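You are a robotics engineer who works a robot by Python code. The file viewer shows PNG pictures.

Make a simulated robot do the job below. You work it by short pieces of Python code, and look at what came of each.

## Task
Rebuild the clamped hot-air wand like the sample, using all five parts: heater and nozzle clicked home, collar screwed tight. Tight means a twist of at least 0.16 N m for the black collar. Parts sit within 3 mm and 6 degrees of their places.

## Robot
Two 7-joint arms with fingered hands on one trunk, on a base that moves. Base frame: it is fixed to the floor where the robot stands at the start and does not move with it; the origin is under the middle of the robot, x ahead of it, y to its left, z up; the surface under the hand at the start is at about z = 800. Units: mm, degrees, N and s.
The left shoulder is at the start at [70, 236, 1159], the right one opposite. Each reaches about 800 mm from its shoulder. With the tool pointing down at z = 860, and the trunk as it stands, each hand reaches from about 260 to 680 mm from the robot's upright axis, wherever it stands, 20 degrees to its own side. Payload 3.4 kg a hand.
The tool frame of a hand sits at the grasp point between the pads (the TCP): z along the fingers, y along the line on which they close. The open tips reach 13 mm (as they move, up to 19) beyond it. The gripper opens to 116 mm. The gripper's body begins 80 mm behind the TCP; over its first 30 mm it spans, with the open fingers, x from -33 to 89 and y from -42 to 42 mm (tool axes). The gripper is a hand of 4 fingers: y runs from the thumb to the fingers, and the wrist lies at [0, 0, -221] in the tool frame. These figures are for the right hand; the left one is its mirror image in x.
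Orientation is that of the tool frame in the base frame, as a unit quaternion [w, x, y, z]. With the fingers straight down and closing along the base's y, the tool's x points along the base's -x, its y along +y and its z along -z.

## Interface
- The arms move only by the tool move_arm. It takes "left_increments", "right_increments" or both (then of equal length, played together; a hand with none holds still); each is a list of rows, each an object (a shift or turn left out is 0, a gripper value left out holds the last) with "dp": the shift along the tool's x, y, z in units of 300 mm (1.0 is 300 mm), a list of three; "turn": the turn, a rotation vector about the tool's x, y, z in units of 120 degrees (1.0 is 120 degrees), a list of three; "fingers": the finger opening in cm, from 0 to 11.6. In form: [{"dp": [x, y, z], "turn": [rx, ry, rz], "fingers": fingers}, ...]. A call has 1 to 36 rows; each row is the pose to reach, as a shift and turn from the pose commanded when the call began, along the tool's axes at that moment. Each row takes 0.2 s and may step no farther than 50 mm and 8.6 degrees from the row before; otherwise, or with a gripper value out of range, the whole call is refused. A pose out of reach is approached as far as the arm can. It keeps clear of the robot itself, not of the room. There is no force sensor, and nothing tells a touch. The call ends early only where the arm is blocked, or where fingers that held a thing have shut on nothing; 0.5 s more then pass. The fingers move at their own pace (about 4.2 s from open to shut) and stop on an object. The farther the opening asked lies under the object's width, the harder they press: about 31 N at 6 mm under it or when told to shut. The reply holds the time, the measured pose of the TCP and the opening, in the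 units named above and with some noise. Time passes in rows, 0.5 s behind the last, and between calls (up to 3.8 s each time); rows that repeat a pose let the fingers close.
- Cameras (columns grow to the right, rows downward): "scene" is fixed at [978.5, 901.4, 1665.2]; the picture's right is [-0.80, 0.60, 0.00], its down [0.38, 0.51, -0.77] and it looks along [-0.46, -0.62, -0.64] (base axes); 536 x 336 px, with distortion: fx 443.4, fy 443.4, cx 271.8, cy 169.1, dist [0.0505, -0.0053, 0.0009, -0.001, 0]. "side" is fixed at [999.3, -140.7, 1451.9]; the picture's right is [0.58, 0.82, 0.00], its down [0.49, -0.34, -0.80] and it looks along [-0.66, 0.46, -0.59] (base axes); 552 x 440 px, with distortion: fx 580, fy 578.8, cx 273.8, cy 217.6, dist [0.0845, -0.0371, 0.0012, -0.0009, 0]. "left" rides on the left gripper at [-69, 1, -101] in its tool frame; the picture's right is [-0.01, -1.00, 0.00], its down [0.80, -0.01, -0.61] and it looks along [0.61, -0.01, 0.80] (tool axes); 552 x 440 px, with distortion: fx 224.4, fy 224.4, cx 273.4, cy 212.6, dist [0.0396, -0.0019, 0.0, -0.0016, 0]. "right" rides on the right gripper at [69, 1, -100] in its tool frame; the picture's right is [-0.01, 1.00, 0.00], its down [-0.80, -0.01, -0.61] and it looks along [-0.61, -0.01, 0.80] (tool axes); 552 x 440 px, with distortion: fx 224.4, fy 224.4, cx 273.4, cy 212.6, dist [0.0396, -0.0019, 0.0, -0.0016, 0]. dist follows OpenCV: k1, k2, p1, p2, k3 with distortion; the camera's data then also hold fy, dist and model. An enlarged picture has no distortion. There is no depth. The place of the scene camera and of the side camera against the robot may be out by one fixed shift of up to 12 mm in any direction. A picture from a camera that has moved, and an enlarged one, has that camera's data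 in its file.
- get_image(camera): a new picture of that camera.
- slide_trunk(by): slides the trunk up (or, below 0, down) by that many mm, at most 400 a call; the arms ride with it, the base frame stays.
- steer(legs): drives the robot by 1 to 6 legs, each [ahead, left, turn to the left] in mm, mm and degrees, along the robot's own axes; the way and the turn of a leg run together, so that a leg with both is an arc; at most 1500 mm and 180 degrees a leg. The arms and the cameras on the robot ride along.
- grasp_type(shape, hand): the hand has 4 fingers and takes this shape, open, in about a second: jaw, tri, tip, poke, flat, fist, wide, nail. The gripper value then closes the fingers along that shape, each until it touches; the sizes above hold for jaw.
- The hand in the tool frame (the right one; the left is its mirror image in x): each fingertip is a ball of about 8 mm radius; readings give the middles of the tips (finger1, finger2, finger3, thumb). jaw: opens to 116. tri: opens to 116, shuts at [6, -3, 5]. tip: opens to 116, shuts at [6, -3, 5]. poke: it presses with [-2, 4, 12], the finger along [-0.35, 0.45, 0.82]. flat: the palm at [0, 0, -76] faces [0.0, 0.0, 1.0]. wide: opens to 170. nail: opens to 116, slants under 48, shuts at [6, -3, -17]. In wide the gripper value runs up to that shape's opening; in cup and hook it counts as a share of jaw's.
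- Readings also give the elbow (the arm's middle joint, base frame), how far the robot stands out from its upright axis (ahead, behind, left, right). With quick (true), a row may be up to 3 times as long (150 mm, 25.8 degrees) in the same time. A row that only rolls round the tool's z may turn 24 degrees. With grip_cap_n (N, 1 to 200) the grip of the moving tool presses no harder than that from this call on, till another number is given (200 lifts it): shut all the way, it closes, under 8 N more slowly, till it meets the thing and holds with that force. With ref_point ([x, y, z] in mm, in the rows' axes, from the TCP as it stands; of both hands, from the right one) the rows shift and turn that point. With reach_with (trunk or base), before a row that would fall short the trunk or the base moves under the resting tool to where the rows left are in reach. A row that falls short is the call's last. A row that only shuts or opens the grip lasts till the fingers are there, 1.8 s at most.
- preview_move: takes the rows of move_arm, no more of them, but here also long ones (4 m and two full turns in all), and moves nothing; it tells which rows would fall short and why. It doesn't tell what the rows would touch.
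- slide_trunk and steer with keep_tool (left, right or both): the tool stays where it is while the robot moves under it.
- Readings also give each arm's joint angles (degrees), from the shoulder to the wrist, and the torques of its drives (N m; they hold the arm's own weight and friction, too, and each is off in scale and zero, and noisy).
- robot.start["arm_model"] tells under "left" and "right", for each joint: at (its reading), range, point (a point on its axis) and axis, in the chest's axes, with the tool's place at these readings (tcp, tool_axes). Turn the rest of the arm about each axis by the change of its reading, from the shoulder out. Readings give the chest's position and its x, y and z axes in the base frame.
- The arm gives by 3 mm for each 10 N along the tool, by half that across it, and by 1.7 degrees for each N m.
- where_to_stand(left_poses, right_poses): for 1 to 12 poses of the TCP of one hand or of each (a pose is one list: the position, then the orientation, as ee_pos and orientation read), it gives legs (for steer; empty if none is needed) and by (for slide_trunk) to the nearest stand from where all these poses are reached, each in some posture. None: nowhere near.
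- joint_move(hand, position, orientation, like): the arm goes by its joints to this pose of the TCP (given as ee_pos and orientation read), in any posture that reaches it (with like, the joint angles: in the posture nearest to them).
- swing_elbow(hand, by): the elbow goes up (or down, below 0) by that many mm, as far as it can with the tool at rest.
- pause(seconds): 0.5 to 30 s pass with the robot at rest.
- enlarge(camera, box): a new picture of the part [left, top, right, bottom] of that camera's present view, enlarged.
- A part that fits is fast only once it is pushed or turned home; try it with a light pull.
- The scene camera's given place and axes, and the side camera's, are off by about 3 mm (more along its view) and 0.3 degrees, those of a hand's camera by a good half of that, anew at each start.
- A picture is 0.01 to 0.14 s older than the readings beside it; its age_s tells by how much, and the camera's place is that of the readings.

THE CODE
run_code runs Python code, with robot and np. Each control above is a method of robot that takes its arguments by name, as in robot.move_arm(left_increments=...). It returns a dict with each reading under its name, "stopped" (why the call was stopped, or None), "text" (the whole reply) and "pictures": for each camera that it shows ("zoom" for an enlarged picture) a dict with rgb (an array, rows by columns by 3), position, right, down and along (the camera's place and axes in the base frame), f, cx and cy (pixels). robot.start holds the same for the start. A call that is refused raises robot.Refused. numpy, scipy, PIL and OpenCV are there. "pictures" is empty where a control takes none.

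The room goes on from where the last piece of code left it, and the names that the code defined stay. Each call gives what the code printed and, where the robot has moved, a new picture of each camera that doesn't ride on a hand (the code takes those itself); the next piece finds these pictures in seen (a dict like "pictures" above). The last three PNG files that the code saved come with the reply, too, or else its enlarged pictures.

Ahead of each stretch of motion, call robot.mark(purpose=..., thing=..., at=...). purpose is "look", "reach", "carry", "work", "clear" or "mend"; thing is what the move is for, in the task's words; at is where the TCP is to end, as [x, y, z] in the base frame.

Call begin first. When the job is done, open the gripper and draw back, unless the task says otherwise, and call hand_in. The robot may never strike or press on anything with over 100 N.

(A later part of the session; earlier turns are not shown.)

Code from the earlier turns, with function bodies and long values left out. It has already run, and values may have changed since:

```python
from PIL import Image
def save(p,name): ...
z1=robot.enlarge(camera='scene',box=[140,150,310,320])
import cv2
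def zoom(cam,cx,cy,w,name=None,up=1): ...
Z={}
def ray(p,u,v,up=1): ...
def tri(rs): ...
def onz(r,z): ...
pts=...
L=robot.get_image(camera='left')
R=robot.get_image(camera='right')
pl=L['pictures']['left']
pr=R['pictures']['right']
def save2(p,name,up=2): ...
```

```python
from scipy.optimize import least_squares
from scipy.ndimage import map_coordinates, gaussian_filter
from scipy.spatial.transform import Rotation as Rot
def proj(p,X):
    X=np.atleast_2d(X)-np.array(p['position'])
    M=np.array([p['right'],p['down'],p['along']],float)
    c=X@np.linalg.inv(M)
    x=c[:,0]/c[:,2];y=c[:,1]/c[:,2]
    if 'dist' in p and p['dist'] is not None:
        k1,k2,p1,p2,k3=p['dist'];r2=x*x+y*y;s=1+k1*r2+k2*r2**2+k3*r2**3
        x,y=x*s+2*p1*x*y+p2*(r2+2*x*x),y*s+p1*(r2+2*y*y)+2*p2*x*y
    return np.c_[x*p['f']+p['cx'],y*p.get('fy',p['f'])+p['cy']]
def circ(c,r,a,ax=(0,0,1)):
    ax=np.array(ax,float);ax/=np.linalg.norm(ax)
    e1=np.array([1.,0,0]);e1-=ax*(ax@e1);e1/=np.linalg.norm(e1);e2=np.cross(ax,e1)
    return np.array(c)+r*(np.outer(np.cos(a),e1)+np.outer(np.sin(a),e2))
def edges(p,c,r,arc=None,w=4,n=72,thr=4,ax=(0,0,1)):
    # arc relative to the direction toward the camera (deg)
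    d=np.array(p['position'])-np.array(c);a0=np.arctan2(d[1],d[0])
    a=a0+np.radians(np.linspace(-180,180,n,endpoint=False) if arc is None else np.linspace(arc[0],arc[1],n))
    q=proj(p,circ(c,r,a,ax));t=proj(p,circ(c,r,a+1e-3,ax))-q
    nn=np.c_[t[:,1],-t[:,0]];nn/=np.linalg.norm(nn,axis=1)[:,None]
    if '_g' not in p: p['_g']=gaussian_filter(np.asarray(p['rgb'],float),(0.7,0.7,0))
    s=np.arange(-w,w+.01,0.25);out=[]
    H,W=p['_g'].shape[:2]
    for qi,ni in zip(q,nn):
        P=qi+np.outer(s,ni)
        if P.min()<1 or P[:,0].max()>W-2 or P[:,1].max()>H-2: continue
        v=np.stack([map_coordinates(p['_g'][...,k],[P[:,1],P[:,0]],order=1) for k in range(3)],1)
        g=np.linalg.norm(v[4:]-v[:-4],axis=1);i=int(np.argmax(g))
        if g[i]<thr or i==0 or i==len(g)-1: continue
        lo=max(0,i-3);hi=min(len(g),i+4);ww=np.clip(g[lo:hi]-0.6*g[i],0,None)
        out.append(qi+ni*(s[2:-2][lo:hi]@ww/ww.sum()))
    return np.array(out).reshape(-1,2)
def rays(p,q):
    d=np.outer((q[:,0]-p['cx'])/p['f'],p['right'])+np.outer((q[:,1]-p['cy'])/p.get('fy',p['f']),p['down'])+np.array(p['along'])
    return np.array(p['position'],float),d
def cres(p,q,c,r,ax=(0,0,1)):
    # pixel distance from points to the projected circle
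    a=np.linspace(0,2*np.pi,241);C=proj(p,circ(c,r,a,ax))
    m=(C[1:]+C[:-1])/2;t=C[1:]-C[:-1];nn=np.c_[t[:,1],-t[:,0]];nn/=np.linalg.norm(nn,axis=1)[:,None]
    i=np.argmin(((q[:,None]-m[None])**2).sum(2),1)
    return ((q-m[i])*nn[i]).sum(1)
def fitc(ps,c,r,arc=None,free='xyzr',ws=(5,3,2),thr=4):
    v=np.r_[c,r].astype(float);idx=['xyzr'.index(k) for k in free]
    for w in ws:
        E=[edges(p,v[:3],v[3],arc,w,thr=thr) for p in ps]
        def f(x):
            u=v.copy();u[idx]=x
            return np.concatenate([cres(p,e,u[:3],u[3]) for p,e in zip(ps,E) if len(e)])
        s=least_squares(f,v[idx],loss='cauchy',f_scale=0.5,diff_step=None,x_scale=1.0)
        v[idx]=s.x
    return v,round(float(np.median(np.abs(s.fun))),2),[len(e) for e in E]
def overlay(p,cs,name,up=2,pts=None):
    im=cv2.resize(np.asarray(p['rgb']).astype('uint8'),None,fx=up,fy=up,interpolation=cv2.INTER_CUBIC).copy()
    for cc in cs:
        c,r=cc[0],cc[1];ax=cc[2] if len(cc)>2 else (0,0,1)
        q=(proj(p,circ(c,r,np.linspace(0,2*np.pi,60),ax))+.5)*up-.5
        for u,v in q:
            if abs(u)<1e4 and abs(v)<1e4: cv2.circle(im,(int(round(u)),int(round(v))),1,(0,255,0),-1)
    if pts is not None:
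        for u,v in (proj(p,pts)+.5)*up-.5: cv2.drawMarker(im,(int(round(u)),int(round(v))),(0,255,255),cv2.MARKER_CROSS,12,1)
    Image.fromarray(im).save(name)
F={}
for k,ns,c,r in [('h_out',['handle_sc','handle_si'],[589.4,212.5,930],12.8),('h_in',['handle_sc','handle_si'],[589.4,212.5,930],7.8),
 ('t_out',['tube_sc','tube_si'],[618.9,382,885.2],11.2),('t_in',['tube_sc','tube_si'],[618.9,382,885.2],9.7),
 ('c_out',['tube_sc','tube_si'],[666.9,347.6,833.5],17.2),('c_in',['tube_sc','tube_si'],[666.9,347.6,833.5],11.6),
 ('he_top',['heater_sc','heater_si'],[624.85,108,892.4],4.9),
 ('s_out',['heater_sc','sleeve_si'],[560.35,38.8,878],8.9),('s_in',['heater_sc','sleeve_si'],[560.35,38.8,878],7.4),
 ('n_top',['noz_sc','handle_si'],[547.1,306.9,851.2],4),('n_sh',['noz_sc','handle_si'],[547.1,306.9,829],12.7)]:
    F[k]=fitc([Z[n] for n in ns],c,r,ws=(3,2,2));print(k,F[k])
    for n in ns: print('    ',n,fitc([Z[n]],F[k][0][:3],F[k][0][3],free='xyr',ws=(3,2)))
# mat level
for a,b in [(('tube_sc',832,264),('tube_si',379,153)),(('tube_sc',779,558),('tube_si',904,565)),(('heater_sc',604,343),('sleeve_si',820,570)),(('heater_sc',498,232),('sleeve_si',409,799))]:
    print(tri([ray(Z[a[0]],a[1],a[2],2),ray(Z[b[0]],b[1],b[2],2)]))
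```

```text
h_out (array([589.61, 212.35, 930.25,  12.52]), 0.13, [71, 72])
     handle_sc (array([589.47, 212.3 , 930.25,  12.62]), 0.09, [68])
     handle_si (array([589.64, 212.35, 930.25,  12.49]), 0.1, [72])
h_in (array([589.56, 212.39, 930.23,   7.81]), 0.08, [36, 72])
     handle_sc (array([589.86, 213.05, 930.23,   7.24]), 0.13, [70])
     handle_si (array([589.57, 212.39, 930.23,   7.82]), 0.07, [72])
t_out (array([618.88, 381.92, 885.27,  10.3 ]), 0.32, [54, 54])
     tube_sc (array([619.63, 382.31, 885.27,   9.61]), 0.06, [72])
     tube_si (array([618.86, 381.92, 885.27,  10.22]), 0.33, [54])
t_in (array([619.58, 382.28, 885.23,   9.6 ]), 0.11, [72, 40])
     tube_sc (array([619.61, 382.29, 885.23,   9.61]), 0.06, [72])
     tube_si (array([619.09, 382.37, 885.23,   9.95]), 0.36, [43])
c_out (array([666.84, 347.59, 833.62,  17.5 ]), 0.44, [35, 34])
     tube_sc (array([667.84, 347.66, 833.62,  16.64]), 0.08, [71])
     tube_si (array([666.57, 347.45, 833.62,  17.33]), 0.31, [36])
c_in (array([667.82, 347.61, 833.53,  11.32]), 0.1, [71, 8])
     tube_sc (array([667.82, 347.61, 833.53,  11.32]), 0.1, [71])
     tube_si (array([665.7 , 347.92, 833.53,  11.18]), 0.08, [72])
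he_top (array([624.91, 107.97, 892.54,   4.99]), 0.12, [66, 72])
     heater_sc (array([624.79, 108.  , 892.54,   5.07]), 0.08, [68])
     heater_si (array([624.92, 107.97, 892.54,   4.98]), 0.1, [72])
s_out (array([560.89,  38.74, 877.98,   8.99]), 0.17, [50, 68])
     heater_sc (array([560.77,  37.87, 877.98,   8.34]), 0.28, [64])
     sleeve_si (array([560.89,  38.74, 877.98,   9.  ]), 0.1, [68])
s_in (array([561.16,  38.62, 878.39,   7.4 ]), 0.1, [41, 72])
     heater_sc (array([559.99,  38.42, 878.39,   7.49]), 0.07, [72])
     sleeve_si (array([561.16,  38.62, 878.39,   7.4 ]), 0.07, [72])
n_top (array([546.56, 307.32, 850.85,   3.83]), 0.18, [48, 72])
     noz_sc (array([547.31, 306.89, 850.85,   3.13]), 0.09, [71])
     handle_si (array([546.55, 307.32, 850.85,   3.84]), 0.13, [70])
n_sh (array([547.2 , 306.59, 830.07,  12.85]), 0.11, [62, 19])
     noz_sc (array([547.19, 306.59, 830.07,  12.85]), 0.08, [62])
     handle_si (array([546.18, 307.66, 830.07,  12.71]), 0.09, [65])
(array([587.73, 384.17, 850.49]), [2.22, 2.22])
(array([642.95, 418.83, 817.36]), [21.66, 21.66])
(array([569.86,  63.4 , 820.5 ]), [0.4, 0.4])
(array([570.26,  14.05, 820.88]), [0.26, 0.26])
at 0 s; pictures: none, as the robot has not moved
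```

```python
T={'scene':[], 'side':[]}
for cx,cy in [(165,215),(225,195),(165,260),(225,245),(280,245),(215,300),(275,290)]:
    T['scene'].append(zoom('scene',cx,cy,100))
for cx,cy in [(200,392),(290,392),(380,392),(470,385),(270,335),(370,310),(450,325)]:
    T['side'].append(zoom('side',cx,cy,120))
GX=570+50*np.arange(-1,6);GY=14+50*np.arange(0,9);ZM=820.
def gridpts():
    P=[];D=[]
    for x in GX:
        for y in np.arange(GY[0]+4,GY[-1],3.):
            if abs((y-14+25)%50-25)>4: P.append([x,y,ZM]);D.append([0,1,0])
    for y in GY:
        for x in np.arange(GX[0]+4,GX[-1],3.):
            if abs((x-570+25)%50-25)>4: P.append([x,y,ZM]);D.append([1,0,0])
    return np.array(P),np.array(D,float)
GP,GD=gridpts()
def showgrid(p,name,up=2):
    im=cv2.resize(np.asarray(p['rgb']).astype('uint8'),None,fx=up,fy=up,interpolation=cv2.INTER_CUBIC).copy()
    for u,v in (proj(p,GP)+.5)*up-.5:
        if abs(u)<1e4 and abs(v)<1e4: cv2.circle(im,(int(round(u)),int(round(v))),1,(0,255,0),-1)
    Image.fromarray(im).save(name)
showgrid(z1['pictures']['zoom'],'a.png');showgrid(zoom('side',340,340,400),'b.png')
```

```text
at 0 s; pictures: a.png, b.png
```

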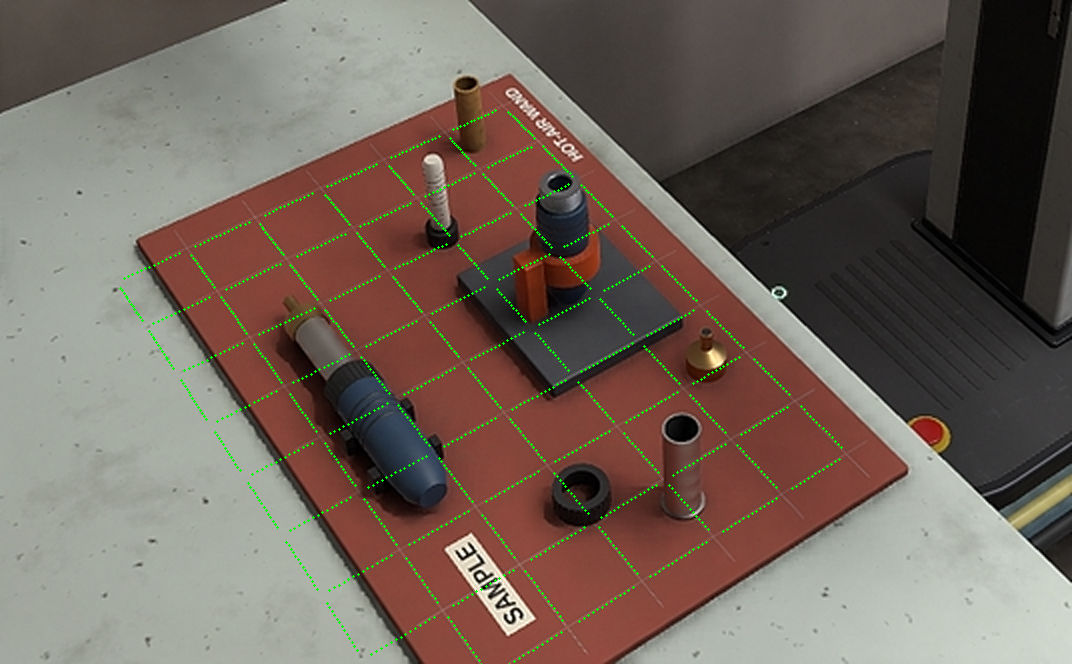

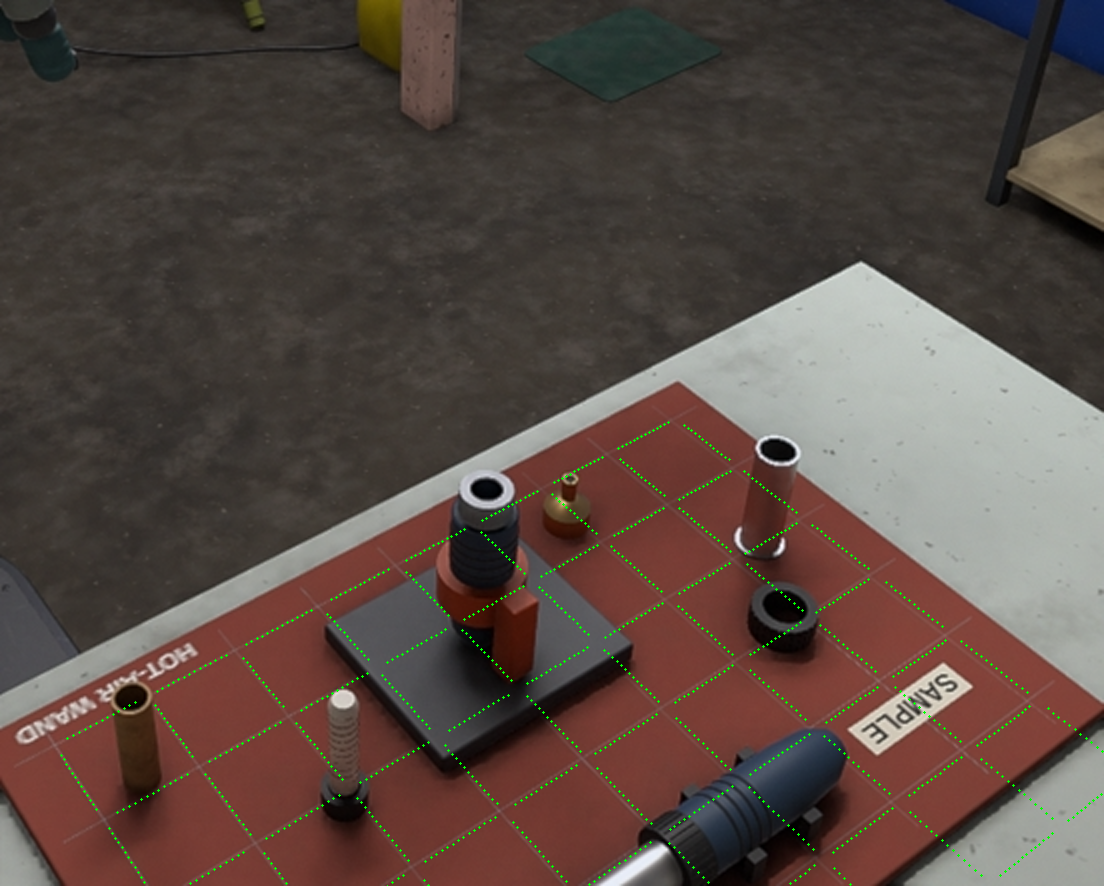

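```python
GX=570+50*np.arange(-1,5)
def adj(p,d):
    q=dict(p);Rm=Rot.from_rotvec(np.radians(d[3:6])).as_matrix()
    q['position']=np.array(p['position'])+d[:3]
    for k in ['right','down','along']: q[k]=Rm@np.array(p[k])
    return q
def ridge(p,P,D,w=8):
    q=proj(p,P);t=proj(p,P+D*0.1)-q;nn=np.c_[t[:,1],-t[:,0]];nn/=np.linalg.norm(nn,axis=1)[:,None]
    g=gaussian_filter(np.asarray(p['rgb'],float),(0.8,0.8,0));H,W=g.shape[:2]
    s=np.arange(-w,w+.01,.25);out=[]
    for k,(qi,ni) in enumerate(zip(q,nn)):
        Pp=qi+np.outer(s,ni)
        if Pp.min()<2 or Pp[:,0].max()>W-3 or Pp[:,1].max()>H-3: continue
        v=np.stack([map_coordinates(g[...,c],[Pp[:,1],Pp[:,0]],order=1) for c in range(3)],1)
        med=np.median(v,0)
        if not(med[0]>100 and 1.6<med[0]/med[1]<2.5 and med[2]>35): continue
        h=(v[:,1]+v[:,2]-med[1]-med[2])/2;i=int(np.argmax(h))
        if h[i]<8 or h[i]>70 or i<8 or i>len(s)-9: continue
        far=np.abs(s-s[i])>3
        if np.abs(h[far]).max()>6: continue
        ww=np.clip(h-0.4*h[i],0,None)*(~far)
        out.append((k,*(qi+ni*(s@ww/ww.sum()))))
    return np.array(out).reshape(-1,3)
GP,GD=gridpts()
obs=[]
for cam in T:
    for p in T[cam]:
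        o=ridge(p,GP,GD,9);k=o[:,0].astype(int)
        isx=GD[k,1]==1
        li=np.where(isx,np.round((GP[k,0]-GX[0])/50),6+np.round((GP[k,1]-GY[0])/50)).astype(int)
        obs.append((cam,p,o[:,1:],li));print(cam,len(o),end='; ')
# circle features
CF=[('handle',[('handle_sc',[589.47,212.3,930.25],12.62),('handle_si',[589.64,212.35,930.25],12.49),('handle_si',[589.57,212.39,930.23],7.82)]),
('tube',[('tube_sc',[619.61,382.29,885.23],9.61),('tube_sc',[619.61,382.29,885.23],10.9),('tube_si',[618.3,381.8,885.23],9.5),('tube_si',[618.3,381.8,885.23],11)]),
('collar',[('tube_sc',[667.82,347.61,833.53],11.32),('tube_si',[665.7,347.92,833.53],11.18)]),
('heater',[('heater_sc',[624.79,108,892.54],5.07),('heater_si',[624.92,107.97,892.54],4.98)]),
('sleeve',[('heater_sc',[559.99,38.42,878.39],7.49),('sleeve_si',[561.16,38.62,878.39],7.4)]),
('noz',[('noz_sc',[547.31,306.89,850.85],3.13),('handle_si',[546.55,307.32,850.85],3.84)]),
]
cobs=[]
for i,(nm,l) in enumerate(CF):
    for n,c,r in l:
        v,e,_=fitc([Z[n]],c,r,free='xyr',ws=(3,2,2));print(nm,n,v,e,_)
        cobs.append((i,'scene' if n.endswith('sc') else 'side',Z[n],proj(Z[n],v[:3])[0]))
def unpack(x): return {'scene':x[:6],'side':x[6:12]},x[12],x[13],x[14:29],x[29:].reshape(-1,3)
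def res(x):
    dc,zm,yaw,off,C=unpack(x);r=[]
    ex=np.array([np.cos(np.radians(yaw)),np.sin(np.radians(yaw))]);ey=np.array([-ex[1],ex[0]])
    nom=np.r_[GX-645,GY-214]
    for cam,p,q,li in obs:
        o,d=rays(adj(p,dc[cam]),q);X=(o+d*((zm-o[2])/d[:,2])[:,None])[:,:2]-[645,214]
        r.append((np.where(li<6,X@ex,X@ey)-nom[li]-off[li])/0.3)
    for i,cam,p,q in cobs: r.append((proj(adj(p,dc[cam]),C[i])[0]-q)/0.2)
    r=np.concatenate(r);r=np.sign(r)*np.sqrt(2*np.log1p(r*r/2))
    pri=[dc[c][:3]/3 for c in dc]+[dc[c][3:]/0.3 for c in dc]+[(off[:6]-off[:6].mean())/0.3,(off[6:]-off[6:].mean())/0.3]
    return np.r_[r,np.concatenate(pri)]
x0=np.r_[np.zeros(12),820,0,np.zeros(15),np.array([l[0][1] for _,l in CF]).ravel()]
s=least_squares(res,x0)
DC,zm,yaw,off,C=unpack(s.x);print(DC,zm,yaw,off,C,sep='\n');print(np.median(abs(s.fun))*.3)
for i,cam,p,q in cobs: print(CF[i][0],cam,proj(adj(p,DC[cam]),C[i])[0]-q)
```

```text
scene 305; scene 216; scene 131; scene 246; scene 177; scene 166; scene 141; side 142; side 111; side 73; side 28; side 67; side 95; side 58; handle handle_sc [589.48 212.29 930.25  12.62] 0.1 [70]
handle handle_si [589.64 212.36 930.25  12.49] 0.1 [72]
handle handle_si [589.57 212.39 930.23   7.82] 0.07 [72]
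tube tube_sc [619.61 382.29 885.23   9.61] 0.06 [72]
tube tube_sc [619.6  382.3  885.23  11.02] 0.07 [70]
tube tube_si [618.   382.29 885.23   9.47] 0.08 [72]
tube tube_si [617.99 382.27 885.23  10.99] 0.13 [72]
collar tube_sc [667.82 347.61 833.53  11.32] 0.1 [71]
collar tube_si [665.7  347.92 833.53  11.18] 0.09 [72]
heater heater_sc [624.79 107.99 892.54   5.07] 0.08 [68]
heater heater_si [624.92 107.97 892.54   4.98] 0.1 [72]
sleeve heater_sc [560.    38.42 878.39   7.5 ] 0.06 [72]
sleeve sleeve_si [561.17  38.62 878.39   7.4 ] 0.07 [72]
noz noz_sc [547.3  306.88 850.85   3.13] 0.1 [72]
noz handle_si [546.54 307.33 850.85   3.84] 0.14 [72]
{'scene': array([-1.09, -0.5 , -2.34,  0.26, -0.05, -0.06]), 'side': array([ 1.1 ,  0.5 ,  2.35, -0.09, -0.16, -0.14])}
813.5802245427296
-0.11272427631160196
[-1.25 -1.26 -1.27 -1.28 -1.29 -1.3   2.36  2.24  2.36  2.42  2.3   2.32  2.68  2.34  2.24]
[[588.9  216.62 925.6 ]
 [619.23 386.6  881.59]
 [667.24 351.94 829.53]
 [623.59 111.59 886.51]
 [558.5   41.68 871.56]
 [546.95 311.42 846.62]]
0.0158839669094472
handle scene [-0.04  0.06]
handle side [-0.05 -0.11]
handle side [0.02 0.07]
tube scene [ 0.05 -0.03]
tube scene [ 0.01 -0.03]
tube side [-0.    0.03]
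tube side [0.04 0.01]
collar scene [ 0.03 -0.03]
collar side [0.02 0.02]
heater scene [-0.  0.]
heater side [-0. -0.]
sleeve scene [ 0.02 -0.02]
sleeve side [0.01 0.01]
noz scene [-0.09  0.13]
noz side [-0.05 -0.07]
at 0 s; pictures: none, as the robot has not moved
```

```python
ZM=zm
ex=np.array([np.cos(np.radians(yaw)),np.sin(np.radians(yaw)),0]);ey=np.array([-ex[1],ex[0],0])
LN=np.r_[GX-645,GY-214]+off;O=np.array([645,214,ZM])
P_=[];D_=[];LI=[]
for i in range(6):
    for y in np.arange(LN[6]+3,LN[-1],2.):
        if np.abs(y-LN[6:]).min()>3: P_.append(O+ex*LN[i]+ey*y);D_.append(ey);LI.append(i)
for i in range(6,15):
    for x in np.arange(LN[0]+3,LN[5],2.):
        if np.abs(x-LN[:6]).min()>3: P_.append(O+ex*x+ey*LN[i]);D_.append(ex);LI.append(i)
GP,GD,LI=np.array(P_),np.array(D_),np.array(LI)
PT=dict(zip([c[0] for c in CF],C))
A={k:adj(p,DC['scene' if k.endswith('sc') else 'side']) for k,p in Z.items() if k[-2:] in('sc','si')}
FULL={c:adj(robot.start['pictures'][c],DC[c]) for c in DC}
def look(cam,X,w=None,name=None,up=2):
    u,v=proj(FULL[cam],X)[0]
    return adj(zoom(cam,u,v,w or (90 if cam=='scene' else 92),name,up),DC[cam])
def at(k,h): return np.r_[PT[k][:2],ZM+h]
for nm,k,ns,h,r,arc in [('sock','handle',['handle_sc','handle_si'],111.3,7.25,(120,240)),('thread bottom','handle',['handle_sc','handle_si'],97,12.5,(-60,60)),
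  ('collar out','collar',['tube_sc','tube_si'],16,16.5,None),('collar in','collar',['tube_sc','tube_si'],16,11.3,None),
  ('flange','tube',['tube_sc','tube_si'],1.5,13,(-90,90)),('holder','heater',['heater_sc','heater_si'],13,11,(-110,110)),('holder in','heater',['heater_si','heater_sc'],13,7.4,(-80,80)),
  ('noz sh','noz',['noz_sc','handle_si'],12,12.8,(-120,120)),('noz neck','noz',['noz_sc','handle_si'],20,4,(-70,70)),('sleeve','sleeve',['heater_sc','sleeve_si'],58,9,None),('sleeve in','sleeve',['heater_sc','sleeve_si'],58,7.45,None)]:
    v,e,n=fitc([A[n] for n in ns],at(k,h),r,arc,free='zr',ws=(4,2,2));print(nm,round(v[2]-ZM,2),round(v[3],2),e,n)
def gridpose(ps,d0=np.zeros(6),ws=(12,5,4)):
    d=d0.copy()
    for w in ws:
        ob=[]
        for p in ps:
            o=ridge(adj(p,d),GP,GD,max(w,5));ob.append((p,o[:,1:],LI[o[:,0].astype(int)]))
        def f(d):
            r=[]
            for p,q,li in ob:
                o,dd=rays(adj(p,d),q);X=(o+dd*((ZM-o[2])/dd[:,2])[:,None])-O
                r.append(np.where(li<6,X@ex,X@ey)-LN[li])
            return np.concatenate(r)
        s=least_squares(f,d,loss='cauchy',f_scale=0.3);d=s.x
    return d,np.median(abs(s.fun)),len(s.fun)
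# rough start from clicked points
cl=[('r0',373,295,PT['sleeve']),('r0',800,734,PT['heater']),('r1',530,202,PT['noz']),('r1',912,698,PT['tube'])]
s=least_squares(lambda d:np.r_[np.concatenate([proj(adj(Z[n],d),X)[0]-(np.array([u,v])+.5)/2+.5 for n,u,v,X in cl]),d[3:]/0.3],np.zeros(6));print(s.x,s.fun)
Z['r2']=zoom('right',310,190,92);Z['r3']=zoom('right',380,105,92)
print(gridpose([Z[k] for k in['r0','r1','r2','r3']],s.x))
print(Z['r0']['right'].tolist(),Z['r0']['position'].tolist())
# table edge
for u,v in [(196,138),(390,328)]:
    p=look('scene',onz(ray(FULL['scene'],u,v),811));print(onz(ray(FULL['scene'],u,v),811))
A['sample_si']=look('side',[735,200,830],110,'a.png')
```

```text
sock 111.25 7.15 0.08 [72, 72]
thread bottom 98.53 12.87 0.08 [72, 72]
collar out 15.93 16.61 0.12 [71, 72]
collar in 15.95 11.27 0.08 [71, 72]
flange 1.96 13.04 0.11 [72, 72]
holder 11.83 10.99 0.11 [68, 63]
holder in 11.83 7.49 0.16 [72, 71]
noz sh 12.52 12.78 0.1 [68, 72]
noz neck 19.22 3.93 0.12 [72, 72]
sleeve 57.94 9.1 0.08 [60, 68]
sleeve in 57.98 7.48 0.06 [72, 72]
[-3.55  5.33  5.18  0.19 -0.03 -0.23] [-0.94  0.37  0.89 -1.06  0.16  0.66 -0.05  0.03  0.62 -0.09 -0.77]
(array([-2.77,  5.32,  6.1 ,  0.13,  0.09, -0.2 ]), np.float64(0.0321493672049904), 1159)
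[0.0106, 1.0, -0.0022] [424.4, -3.8, 1264.9]
[ 470.93 -193.36  811.  ]
[477.71 647.61 811.  ]
at 0 s; pictures: a.png
```

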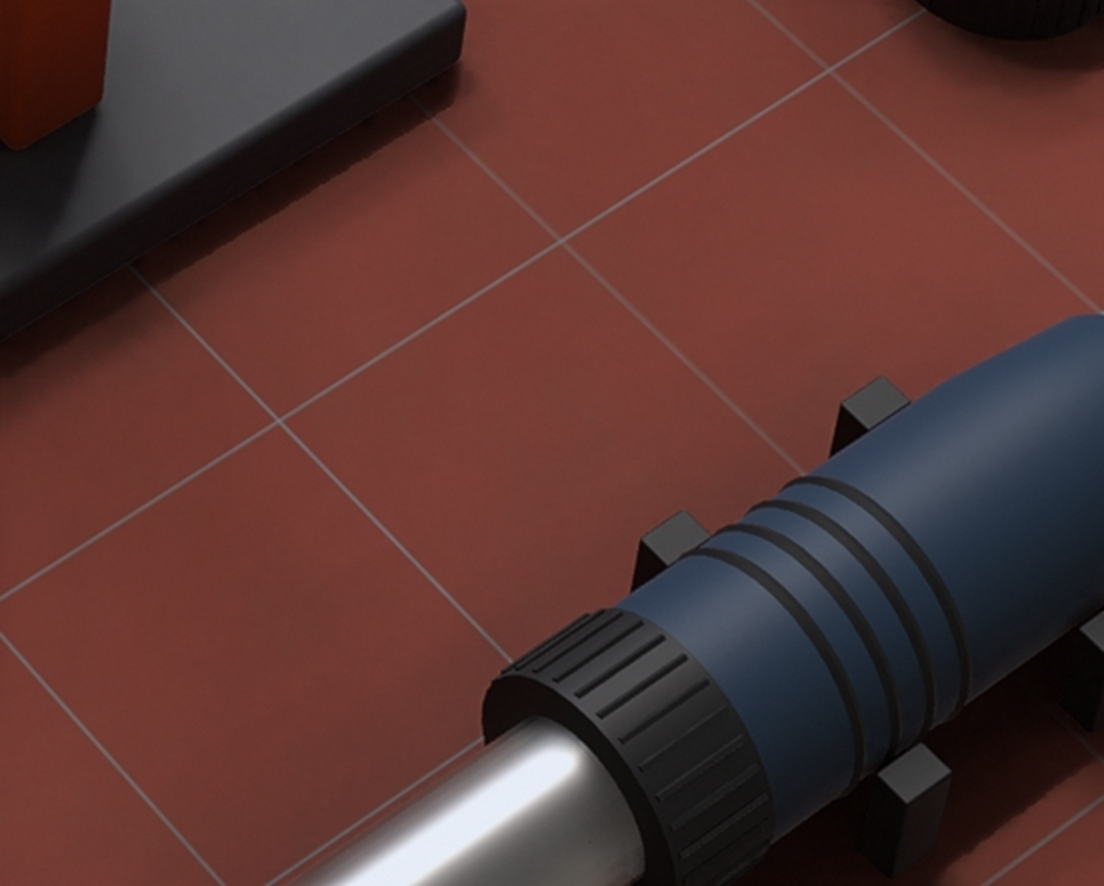

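```python
p=A['sample_sc']
# axis of the sample from two views
Z['r4']=zoom('right',352,206,92,'b.png',2)
dR=np.array([-2.77,5.32,6.1,.13,.09,-.2]);A['r4']=adj(Z['r4'],dR)
for h in (17,18,19,20,22):
    a=onz(ray(p,725,594,2),ZM+h);b=onz(ray(p,330,62,2),ZM+h);print(h,a,b,np.linalg.norm(a-b))
q=[0,0,1,0]
def pose(k,z): return [float(PT[k][0]+3),float(PT[k][1]-5),float(z)]+q
r=robot.where_to_stand(left_poses=[pose('tube',865),pose('collar',820),pose('noz',820),pose('handle',1060),pose('handle',915)],right_poses=[pose('heater',870),pose('sleeve',855),pose('handle',1050),pose('handle',960)])
print(r['text'])
r=robot.where_to_stand(left_poses=[pose('tube',865),pose('collar',820),pose('noz',820),pose('handle',1060),pose('handle',915),pose('heater',870),pose('sleeve',855)])
print(r['text'])
zoom('scene',340,230,220,'a.png',2)
zoom('side',80,110,200,'c.png',2)
```

```text
17 [739.42 306.94 830.58] [738.89 117.52 830.58] 189.419277625808
18 [739.71 307.65 831.58] [739.17 118.46 831.58] 189.1916877427523
19 [739.99 308.37 832.58] [739.46 119.4  832.58] 188.9640978596965
20 [740.28 309.08 833.58] [739.75 120.34 833.58] 188.73650797664067
22 [740.85 310.51 835.58] [740.32 122.23 835.58] 188.28132821052938
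legs: [[150.0, 225.0, 0.0]]
by: 100.0
legs: [[150.0, 75.0, 0.0]]
by: 0.0
at 0 s; pictures: scene, side, b.png, a.png, c.png
```

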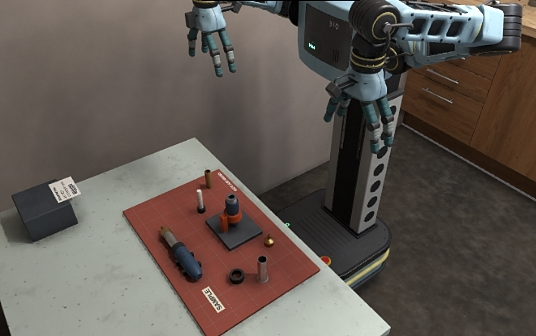

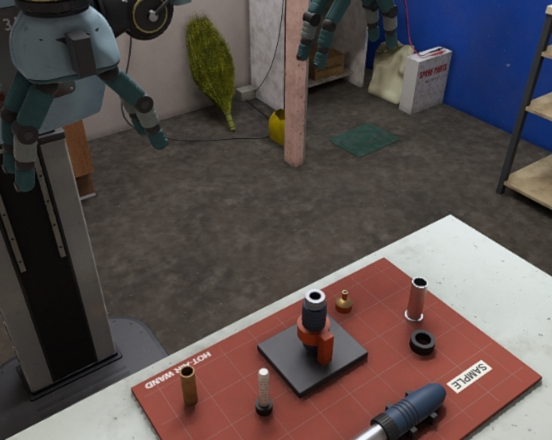

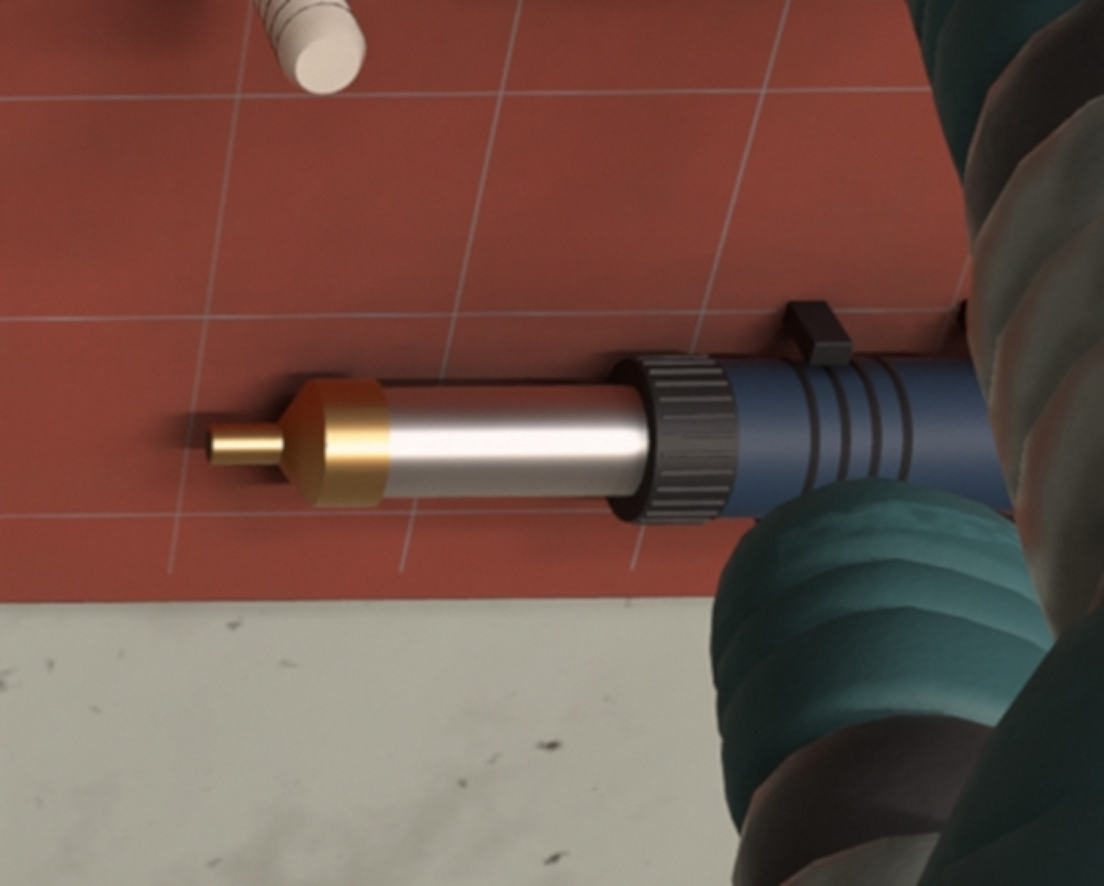

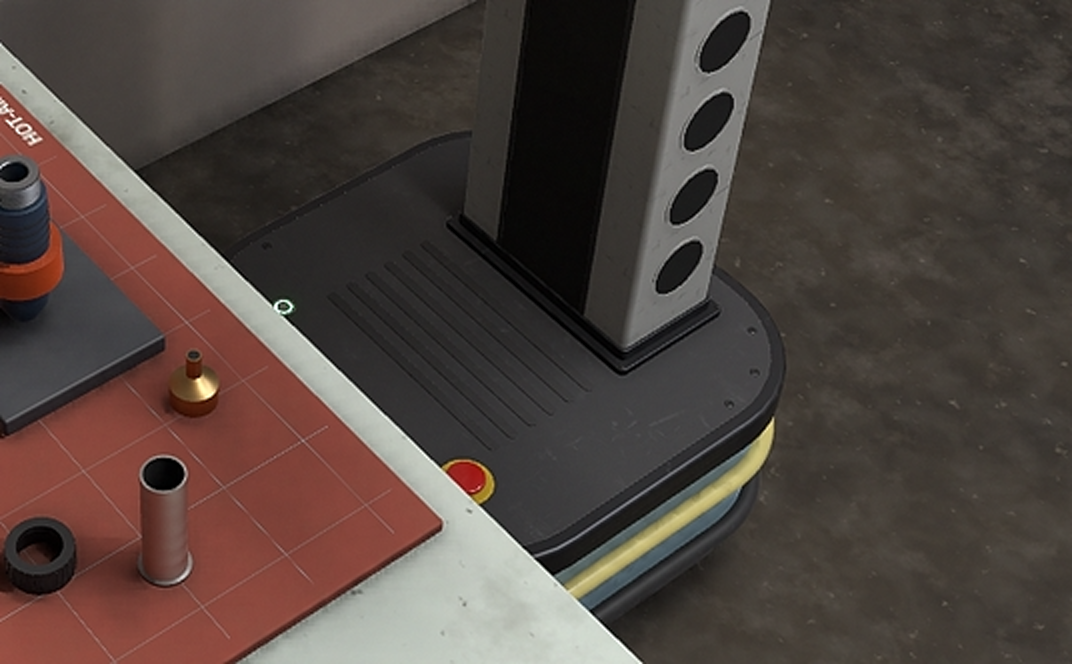

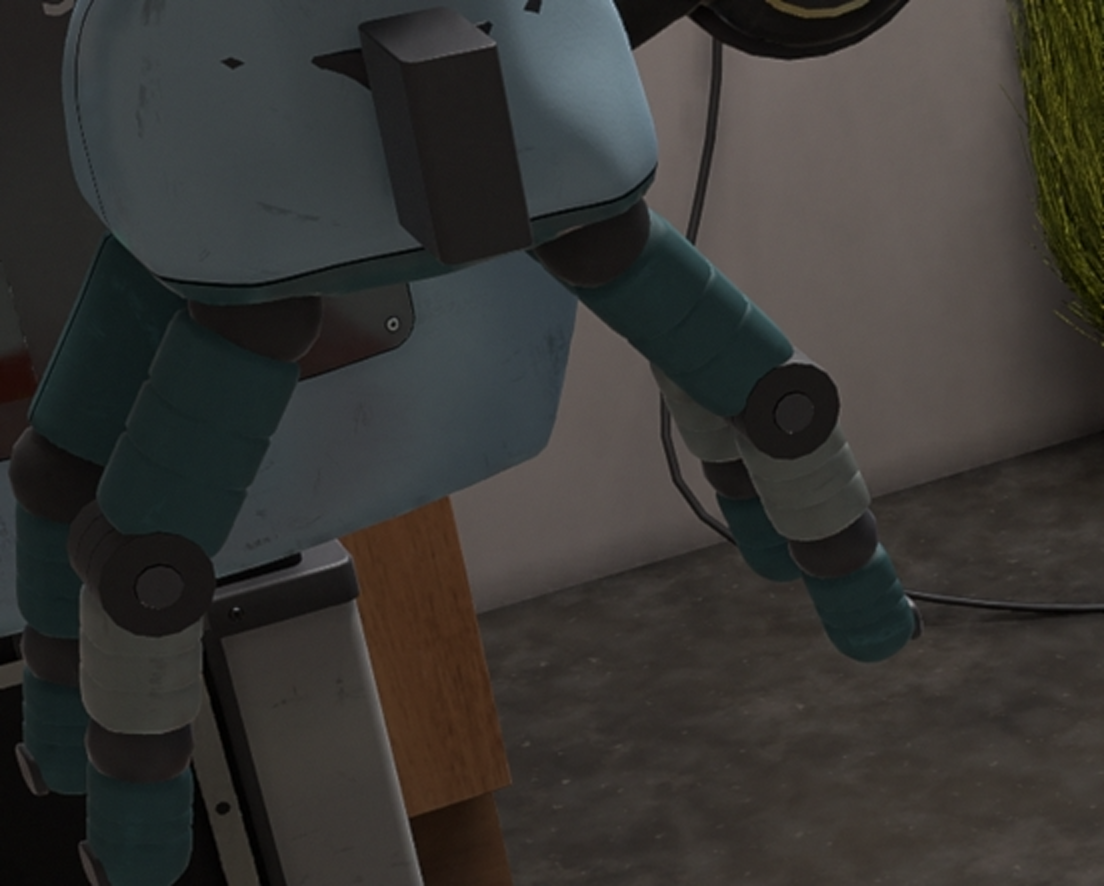

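```python
def fitax(ps,c,r,ax,free,sel,ws=(4,2,2)):
    v=np.r_[c,r].astype(float);idx=['xyzr'.index(k) for k in free]
    for w in ws:
        E=[]
        for p in ps:
            e=edges(p,v[:3],v[3],None,w,n=144,ax=ax)
            o,d=rays(p,e);X=o+d*((v[1]-o[1])/d[:,1])[:,None]
            n=X-v[:3];n/=np.linalg.norm(n,axis=1)[:,None];t=o-v[:3];t[1]=0;t/=np.linalg.norm(t)
            E.append(e[n@t>sel])
        def f(x):
            u=v.copy();u[idx]=x
            return np.concatenate([cres(p,e,u[:3],u[3],ax) for p,e in zip(ps,E) if len(e)])
        s=least_squares(f,v[idx],loss='cauchy',f_scale=.5);v[idx]=s.x
    return v,np.median(abs(s.fun))
print(tri([ray(A['sample_sc'],330,62,2),ray(A['r4'],209,445,2)]))
ax0=tri([ray(A['sample_sc'],330,62,2),ray(A['r4'],209,445,2)])[0]
def ony(p,u,v,r):
    o,d=ray(p,u,v,2);a=d[0]**2+d[2]**2;w=(o-ax0);b=w[0]*d[0]+w[2]*d[2];c=w[0]**2+w[2]**2-r*r
    return (o+d*(-b-np.sqrt(b*b-a*c))/a)[1]
for nm,u,r in [('tip',213,3.9),('neck',284,3.9),('sh',326,12.8),('noz bottom',390,12.8),('collar top in',648,11),('collar top',657,16.6),('collar bottom',738,16.6),('ring1',815,16)]:
    print(nm,round(ony(A['r4'],u,444,r)-ax0[1],1))
AM=robot.start['arm_model']
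def fk(h,q):
    m=AM[h];Tm=np.eye(4);pts=[]
    for i in range(7):
        a=np.array(m['axis'][i]);a=a/np.linalg.norm(a);pt=np.array(m['point'][i])
        pts.append(Tm[:3,:3]@pt+Tm[:3,3])
        Rm=Rot.from_rotvec(a*np.radians(q[i]-m['at'][i])).as_matrix();S=np.eye(4);S[:3,:3]=Rm;S[:3,3]=pt-Rm@pt;Tm=Tm@S
    return Tm[:3,:3]@np.array(m['tcp'])+Tm[:3,3],Tm[:3,:3]@np.array(m['tool_axes']).T,pts
for h in AM:
    p=np.array(AM[h]['point']);print(h,np.linalg.norm(p[3]-p[1]),np.linalg.norm(p[5]-p[3]))
    q=np.array(AM[h]['at']);
    for e in (2,15,30,45,60):
        q[3]=e;pp=fk(h,q)[2];print(e,np.linalg.norm(pp[5]-pp[1]),end='; ')
    print()
pl_=robot.get_image(camera='left')['pictures']['left']
pz=zoom('left',360,140,140)
pq=zoom('scene',340,230,220)
print('estop',tri([ray(pl_,677,271,2),ray(pq,465,474,2)]))
for z in (100,150,200): print(onz(ray(pl_,730,219,2),z))
```

```text
(array([738.67, 116.47, 829.59]), [0.12, 0.12])
tip -0.1
neck 14.1
sh 20.2
noz bottom 32.8
collar top in 84.1
collar top 83.7
collar bottom 99.5
ring1 114.7
left 275.01490868678377 304.89772055559877
2 577.9826490903929; 15 579.6214963026099; 30 572.2810715530929; 45 555.1763052926431; 60 528.6025236366057; 
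right 274.9613972906015 304.8803371816556
2 577.899208537046; 15 579.5555874375397; 30 572.2364916366348; 45 555.1538833967245; 60 528.6027126488638; 
estop (array([150.76, 127.93, 287.59]), [3.01, 3.01])
[215.96 -33.28 100.  ]
[227.04 -14.06 150.  ]
[238.11   5.15 200.  ]
at 0 s; pictures: 046_zoom.png, 047_zoom.png
```

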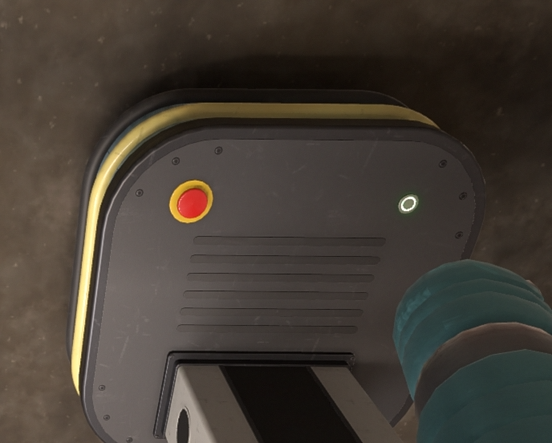

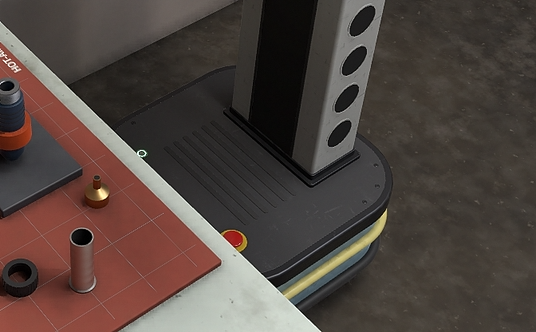

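```python
LOG=[]
def brief(r,h=None):
    LOG.append(r)
    print('t',r['time'],'stopped',r['stopped'])
    for k in ([h] if h else ['left','right']):
        print(k,r[k+'_ee_pos'],r[k+'_orientation'],'open',r[k+'_opening'],r[k+'_shape'],'\n  tips',np.array(r[k+'_fingertips']).tolist(),'\n  q',r[k+'_joint angles'],'tq',r[k+'_joint torques'],'elbow',r[k+'_elbow'])
    print('base',r['robot x, y, heading'],'chest',r['chest position'])
robot.mark(purpose='reach',thing='heater',at=[630,108,870])
r=robot.steer(legs=[[130,215,0]]);brief(r)
r=robot.slide_trunk(by=100);brief(r)
r=robot.grasp_type(shape='tri',hand='right');brief(r,'right');print(r['text'])
save2(robot.get_image(camera='right')['pictures']['right'],'a.png')
```

```text
t 2.6 stopped None
left [532.1, 621.7, 1152.4] [-0.001, 0.0, 1.0, -0.002] open 115.9 jaw 
  tips [[-18.6, 66.0, 4.5], [19.0, 65.7, 5.0], [18.7, -66.7, 4.4], [-19.4, -65.9, 5.3]] 
  q [-5.3, 119.6, 22.8, 96.1, 121.7, -101.3, 106.8] tq [4.24, 7.0, 3.68, -3.26, -0.08, 0.07, -0.01] elbow [242.3, 681.8, 1300.1]
right [624.1, 208.0, 1163.7] [0.0, 0.001, 1.0, -0.001] open 115.7 jaw 
  tips [[19.3, 65.8, 5.1], [-19.5, 65.9, 4.4], [-19.5, -66.7, 4.8], [19.5, -66.0, 4.4]] 
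  q [108.3, 4.0, -72.2, 59.3, 97.0, -115.3, -30.2] tq [15.51, -0.78, 5.17, -0.28, -0.06, -0.1, 0.07] elbow [456.8, -13.2, 1251.4]
base [130.2, 213.0, -0.1] chest [131.5, 214.9, 1158.0]
t 4.5 stopped None
left [531.9, 621.5, 1250.5] [-0.002, 0.0, 1.0, -0.002] open 115.9 jaw 
  tips [[-18.6, 66.0, 4.5], [19.0, 65.7, 5.0], [18.7, -66.7, 4.4], [-19.4, -65.9, 5.3]] 
  q [-5.4, 119.5, 23.0, 96.1, 121.6, -101.4, 106.9] tq [4.88, 7.89, 3.85, -3.08, 0.07, -0.05, 0.06] elbow [240.1, 680.9, 1396.5]
right [623.3, 209.5, 1262.0] [0.0, 0.001, 1.0, -0.001] open 115.7 jaw 
  tips [[19.3, 65.8, 5.1], [-19.5, 65.9, 4.4], [-19.5, -66.7, 4.8], [19.5, -66.0, 4.4]] 
  q [108.3, 4.0, -72.2, 59.4, 97.0, -115.3, -30.2] tq [15.98, -0.36, 5.64, 0.03, 0.03, -0.22, 0.1] elbow [458.9, -12.2, 1351.2]
base [130.2, 213.0, -0.1] chest [133.1, 216.4, 1258.5]
t 5.3 stopped None
right [623.7, 208.1, 1263.0] [0.0, 0.001, 1.0, -0.001] open 115.7 tri 
  tips [[19.3, 65.8, 5.1], [-19.5, 65.9, 4.4], [-19.5, -66.7, 4.8], [19.5, -66.0, 4.4]] 
  q [108.3, 4.0, -72.2, 59.2, 97.0, -115.3, -30.3] tq [15.95, 0.09, 5.37, -0.13, -0.02, -0.12, 0.05] elbow [458.9, -12.2, 1351.2]
base [130.2, 213.0, -0.1] chest [132.7, 216.4, 1258.5]
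time: 5.3
left_ee_pos: [530.8, 623.1, 1252.5]
left_orientation: [-0.001, 0.0, 1.0, -0.002]
left_opening: 115.9
left_shape: jaw
left_fingertips: [[-18.6, 66.0, 4.5], [19.0, 65.7, 5.0], [18.7, -66.7, 4.4], [-19.4, -65.9, 5.3]]
left_joint angles: [-5.3, 119.5, 23.0, 96.2, 121.6, -101.5, 106.9]
left_joint torques: [4.77, 7.38, 3.68, -2.77, -0.01, 0.06, 0.01]
left_elbow: [240.1, 680.9, 1396.5]
right_ee_pos: [623.7, 208.1, 1263.0]
right_orientation: [0.0, 0.001, 1.0, -0.001]
right_opening: 115.7
right_shape: tri
right_fingertips: [[19.3, 65.8, 5.1], [-19.5, 65.9, 4.4], [-19.5, -66.7, 4.8], [19.5, -66.0, 4.4]]
right_joint angles: [108.3, 4.0, -72.2, 59.2, 97.0, -115.3, -30.3]
right_joint torques: [15.95, 0.09, 5.37, -0.13, -0.02, -0.12, 0.05]
right_elbow: [458.9, -12.2, 1351.2]
trunk travel left (down, up): [-765.0, 175.0]
robot x, y, heading: [130.2, 213.0, -0.1]
stands out: [542.0, 263.0, 542.0, 300.0]
chest position: [132.7, 216.4, 1258.5]
chest axes: [[1.0, -0.0009, -0.0025], [0.0009, 1.0, -0.0015], [0.0025, 0.0015, 1.0]]
at 5 s; pictures: scene, side, a.png
```

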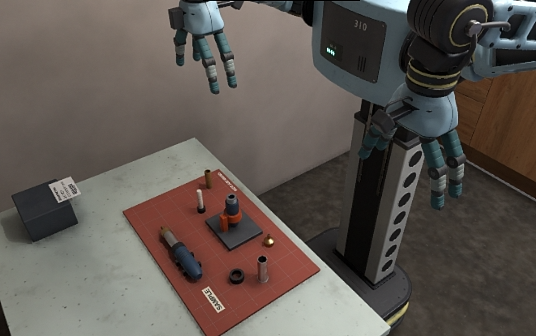

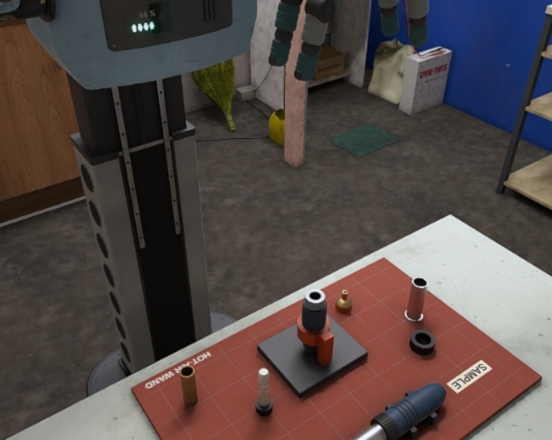

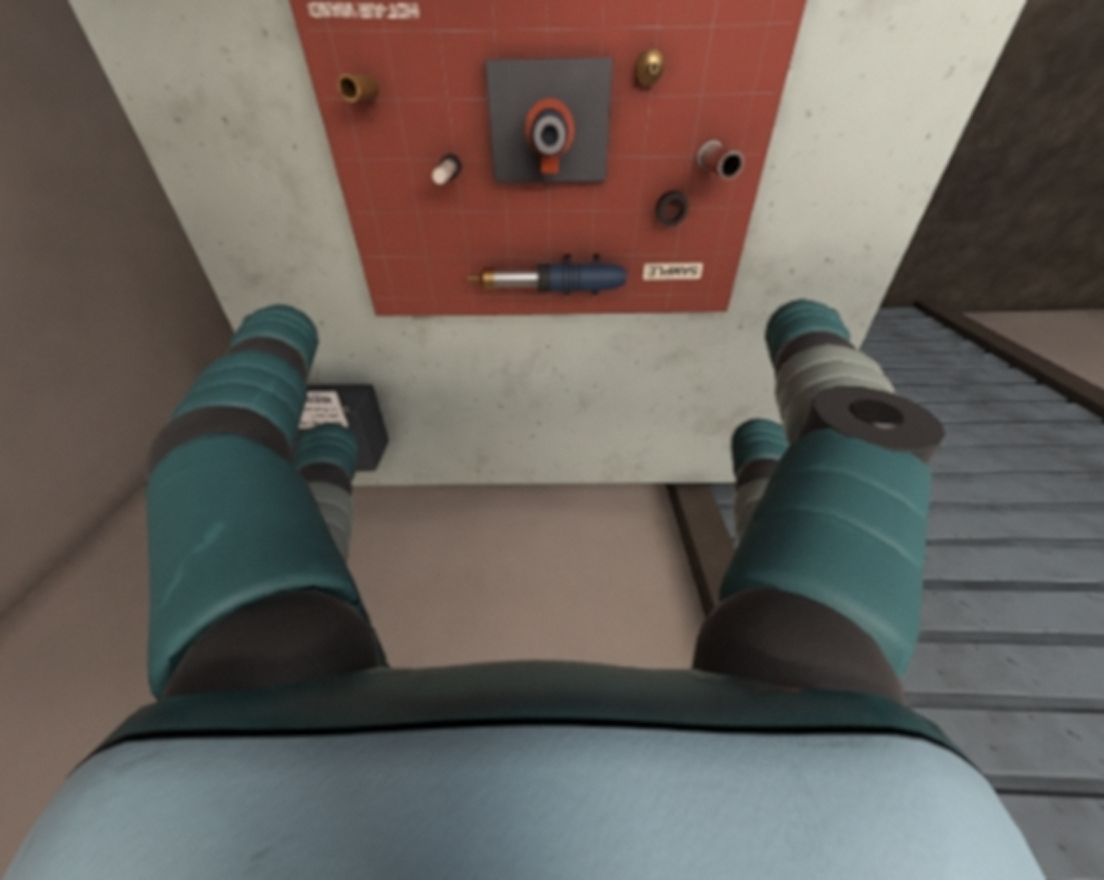

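```python
HD={'right':np.array([-2.77,5.32,6.1,.13,.09,-.2]),'left':np.array([-2.77,5.32,6.1,0,0,0])}
def hlook(h,X,w=92,name=None,up=2,full=None):
    full=full or HF[h]
    u,v=proj(full,X)[0]
    p=zoom(h,u,v,w,name,up)
    for k in ['position','right','down','along']: p[k]=full[k]
    return p
HF={}
def handpose(h,tiles=((110,75),(276,75),(440,75),(130,190),(276,190),(420,190)),w=184,d0=None,verbose=True):
    full=robot.get_image(camera=h)['pictures'][h]
    ps=[]
    for u,v in tiles:
        p=zoom(h,u,v,w)
        for k in ['position','right','down','along']: p[k]=full[k]
        ps.append(p)
    d,e,n=gridpose(ps,HD[h] if d0 is None else d0)
    HD[h]=d;HF[h]=adj(full,d)
    if verbose: print('handpose',h,d,round(e,3),n,'cam in W',HF[h]['position'])
    return HF[h]
def Rq(q): return Rot.from_quat([q[1],q[2],q[3],q[0]]).as_matrix()
hp=handpose('right')
p=hlook('right',PT['handle'],60,'a.png')
raw=robot.get_image(camera='right')['pictures']['right']
print(raw['position'],r['right_ee_pos'])
for h in ['left','right']:
    raw=robot.get_image(camera=h)['pictures'][h];Rt=Rq(r[h+'_orientation'])
    print(h,Rt.T@(raw['position']-r[h+'_ee_pos']),[(Rt.T@raw[k]).round(4).tolist() for k in ['right','down','along']])
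hlook('right',PT['collar'],60,'b.png');
```

```text
handpose right [-3.16  5.04  6.81  0.07  0.03 -0.28] 0.048 1513 cam in W [ 551.94  215.14 1370.61]
[ 555.1  210.1 1363.8] [623.7, 208.1, 1263.0]
left [ -70.8    -1.7  -100.14] [[-0.0098, -1.0, 0.0033], [0.7947, -0.0098, -0.6068], [0.6068, -0.0034, 0.7948]]
right [  68.6     1.66 -100.8 ] [[-0.008, 0.9999, 0.0002], [-0.7961, -0.0062, -0.6052], [-0.6052, -0.0049, 0.7961]]
at 5 s; pictures: a.png, b.png
```

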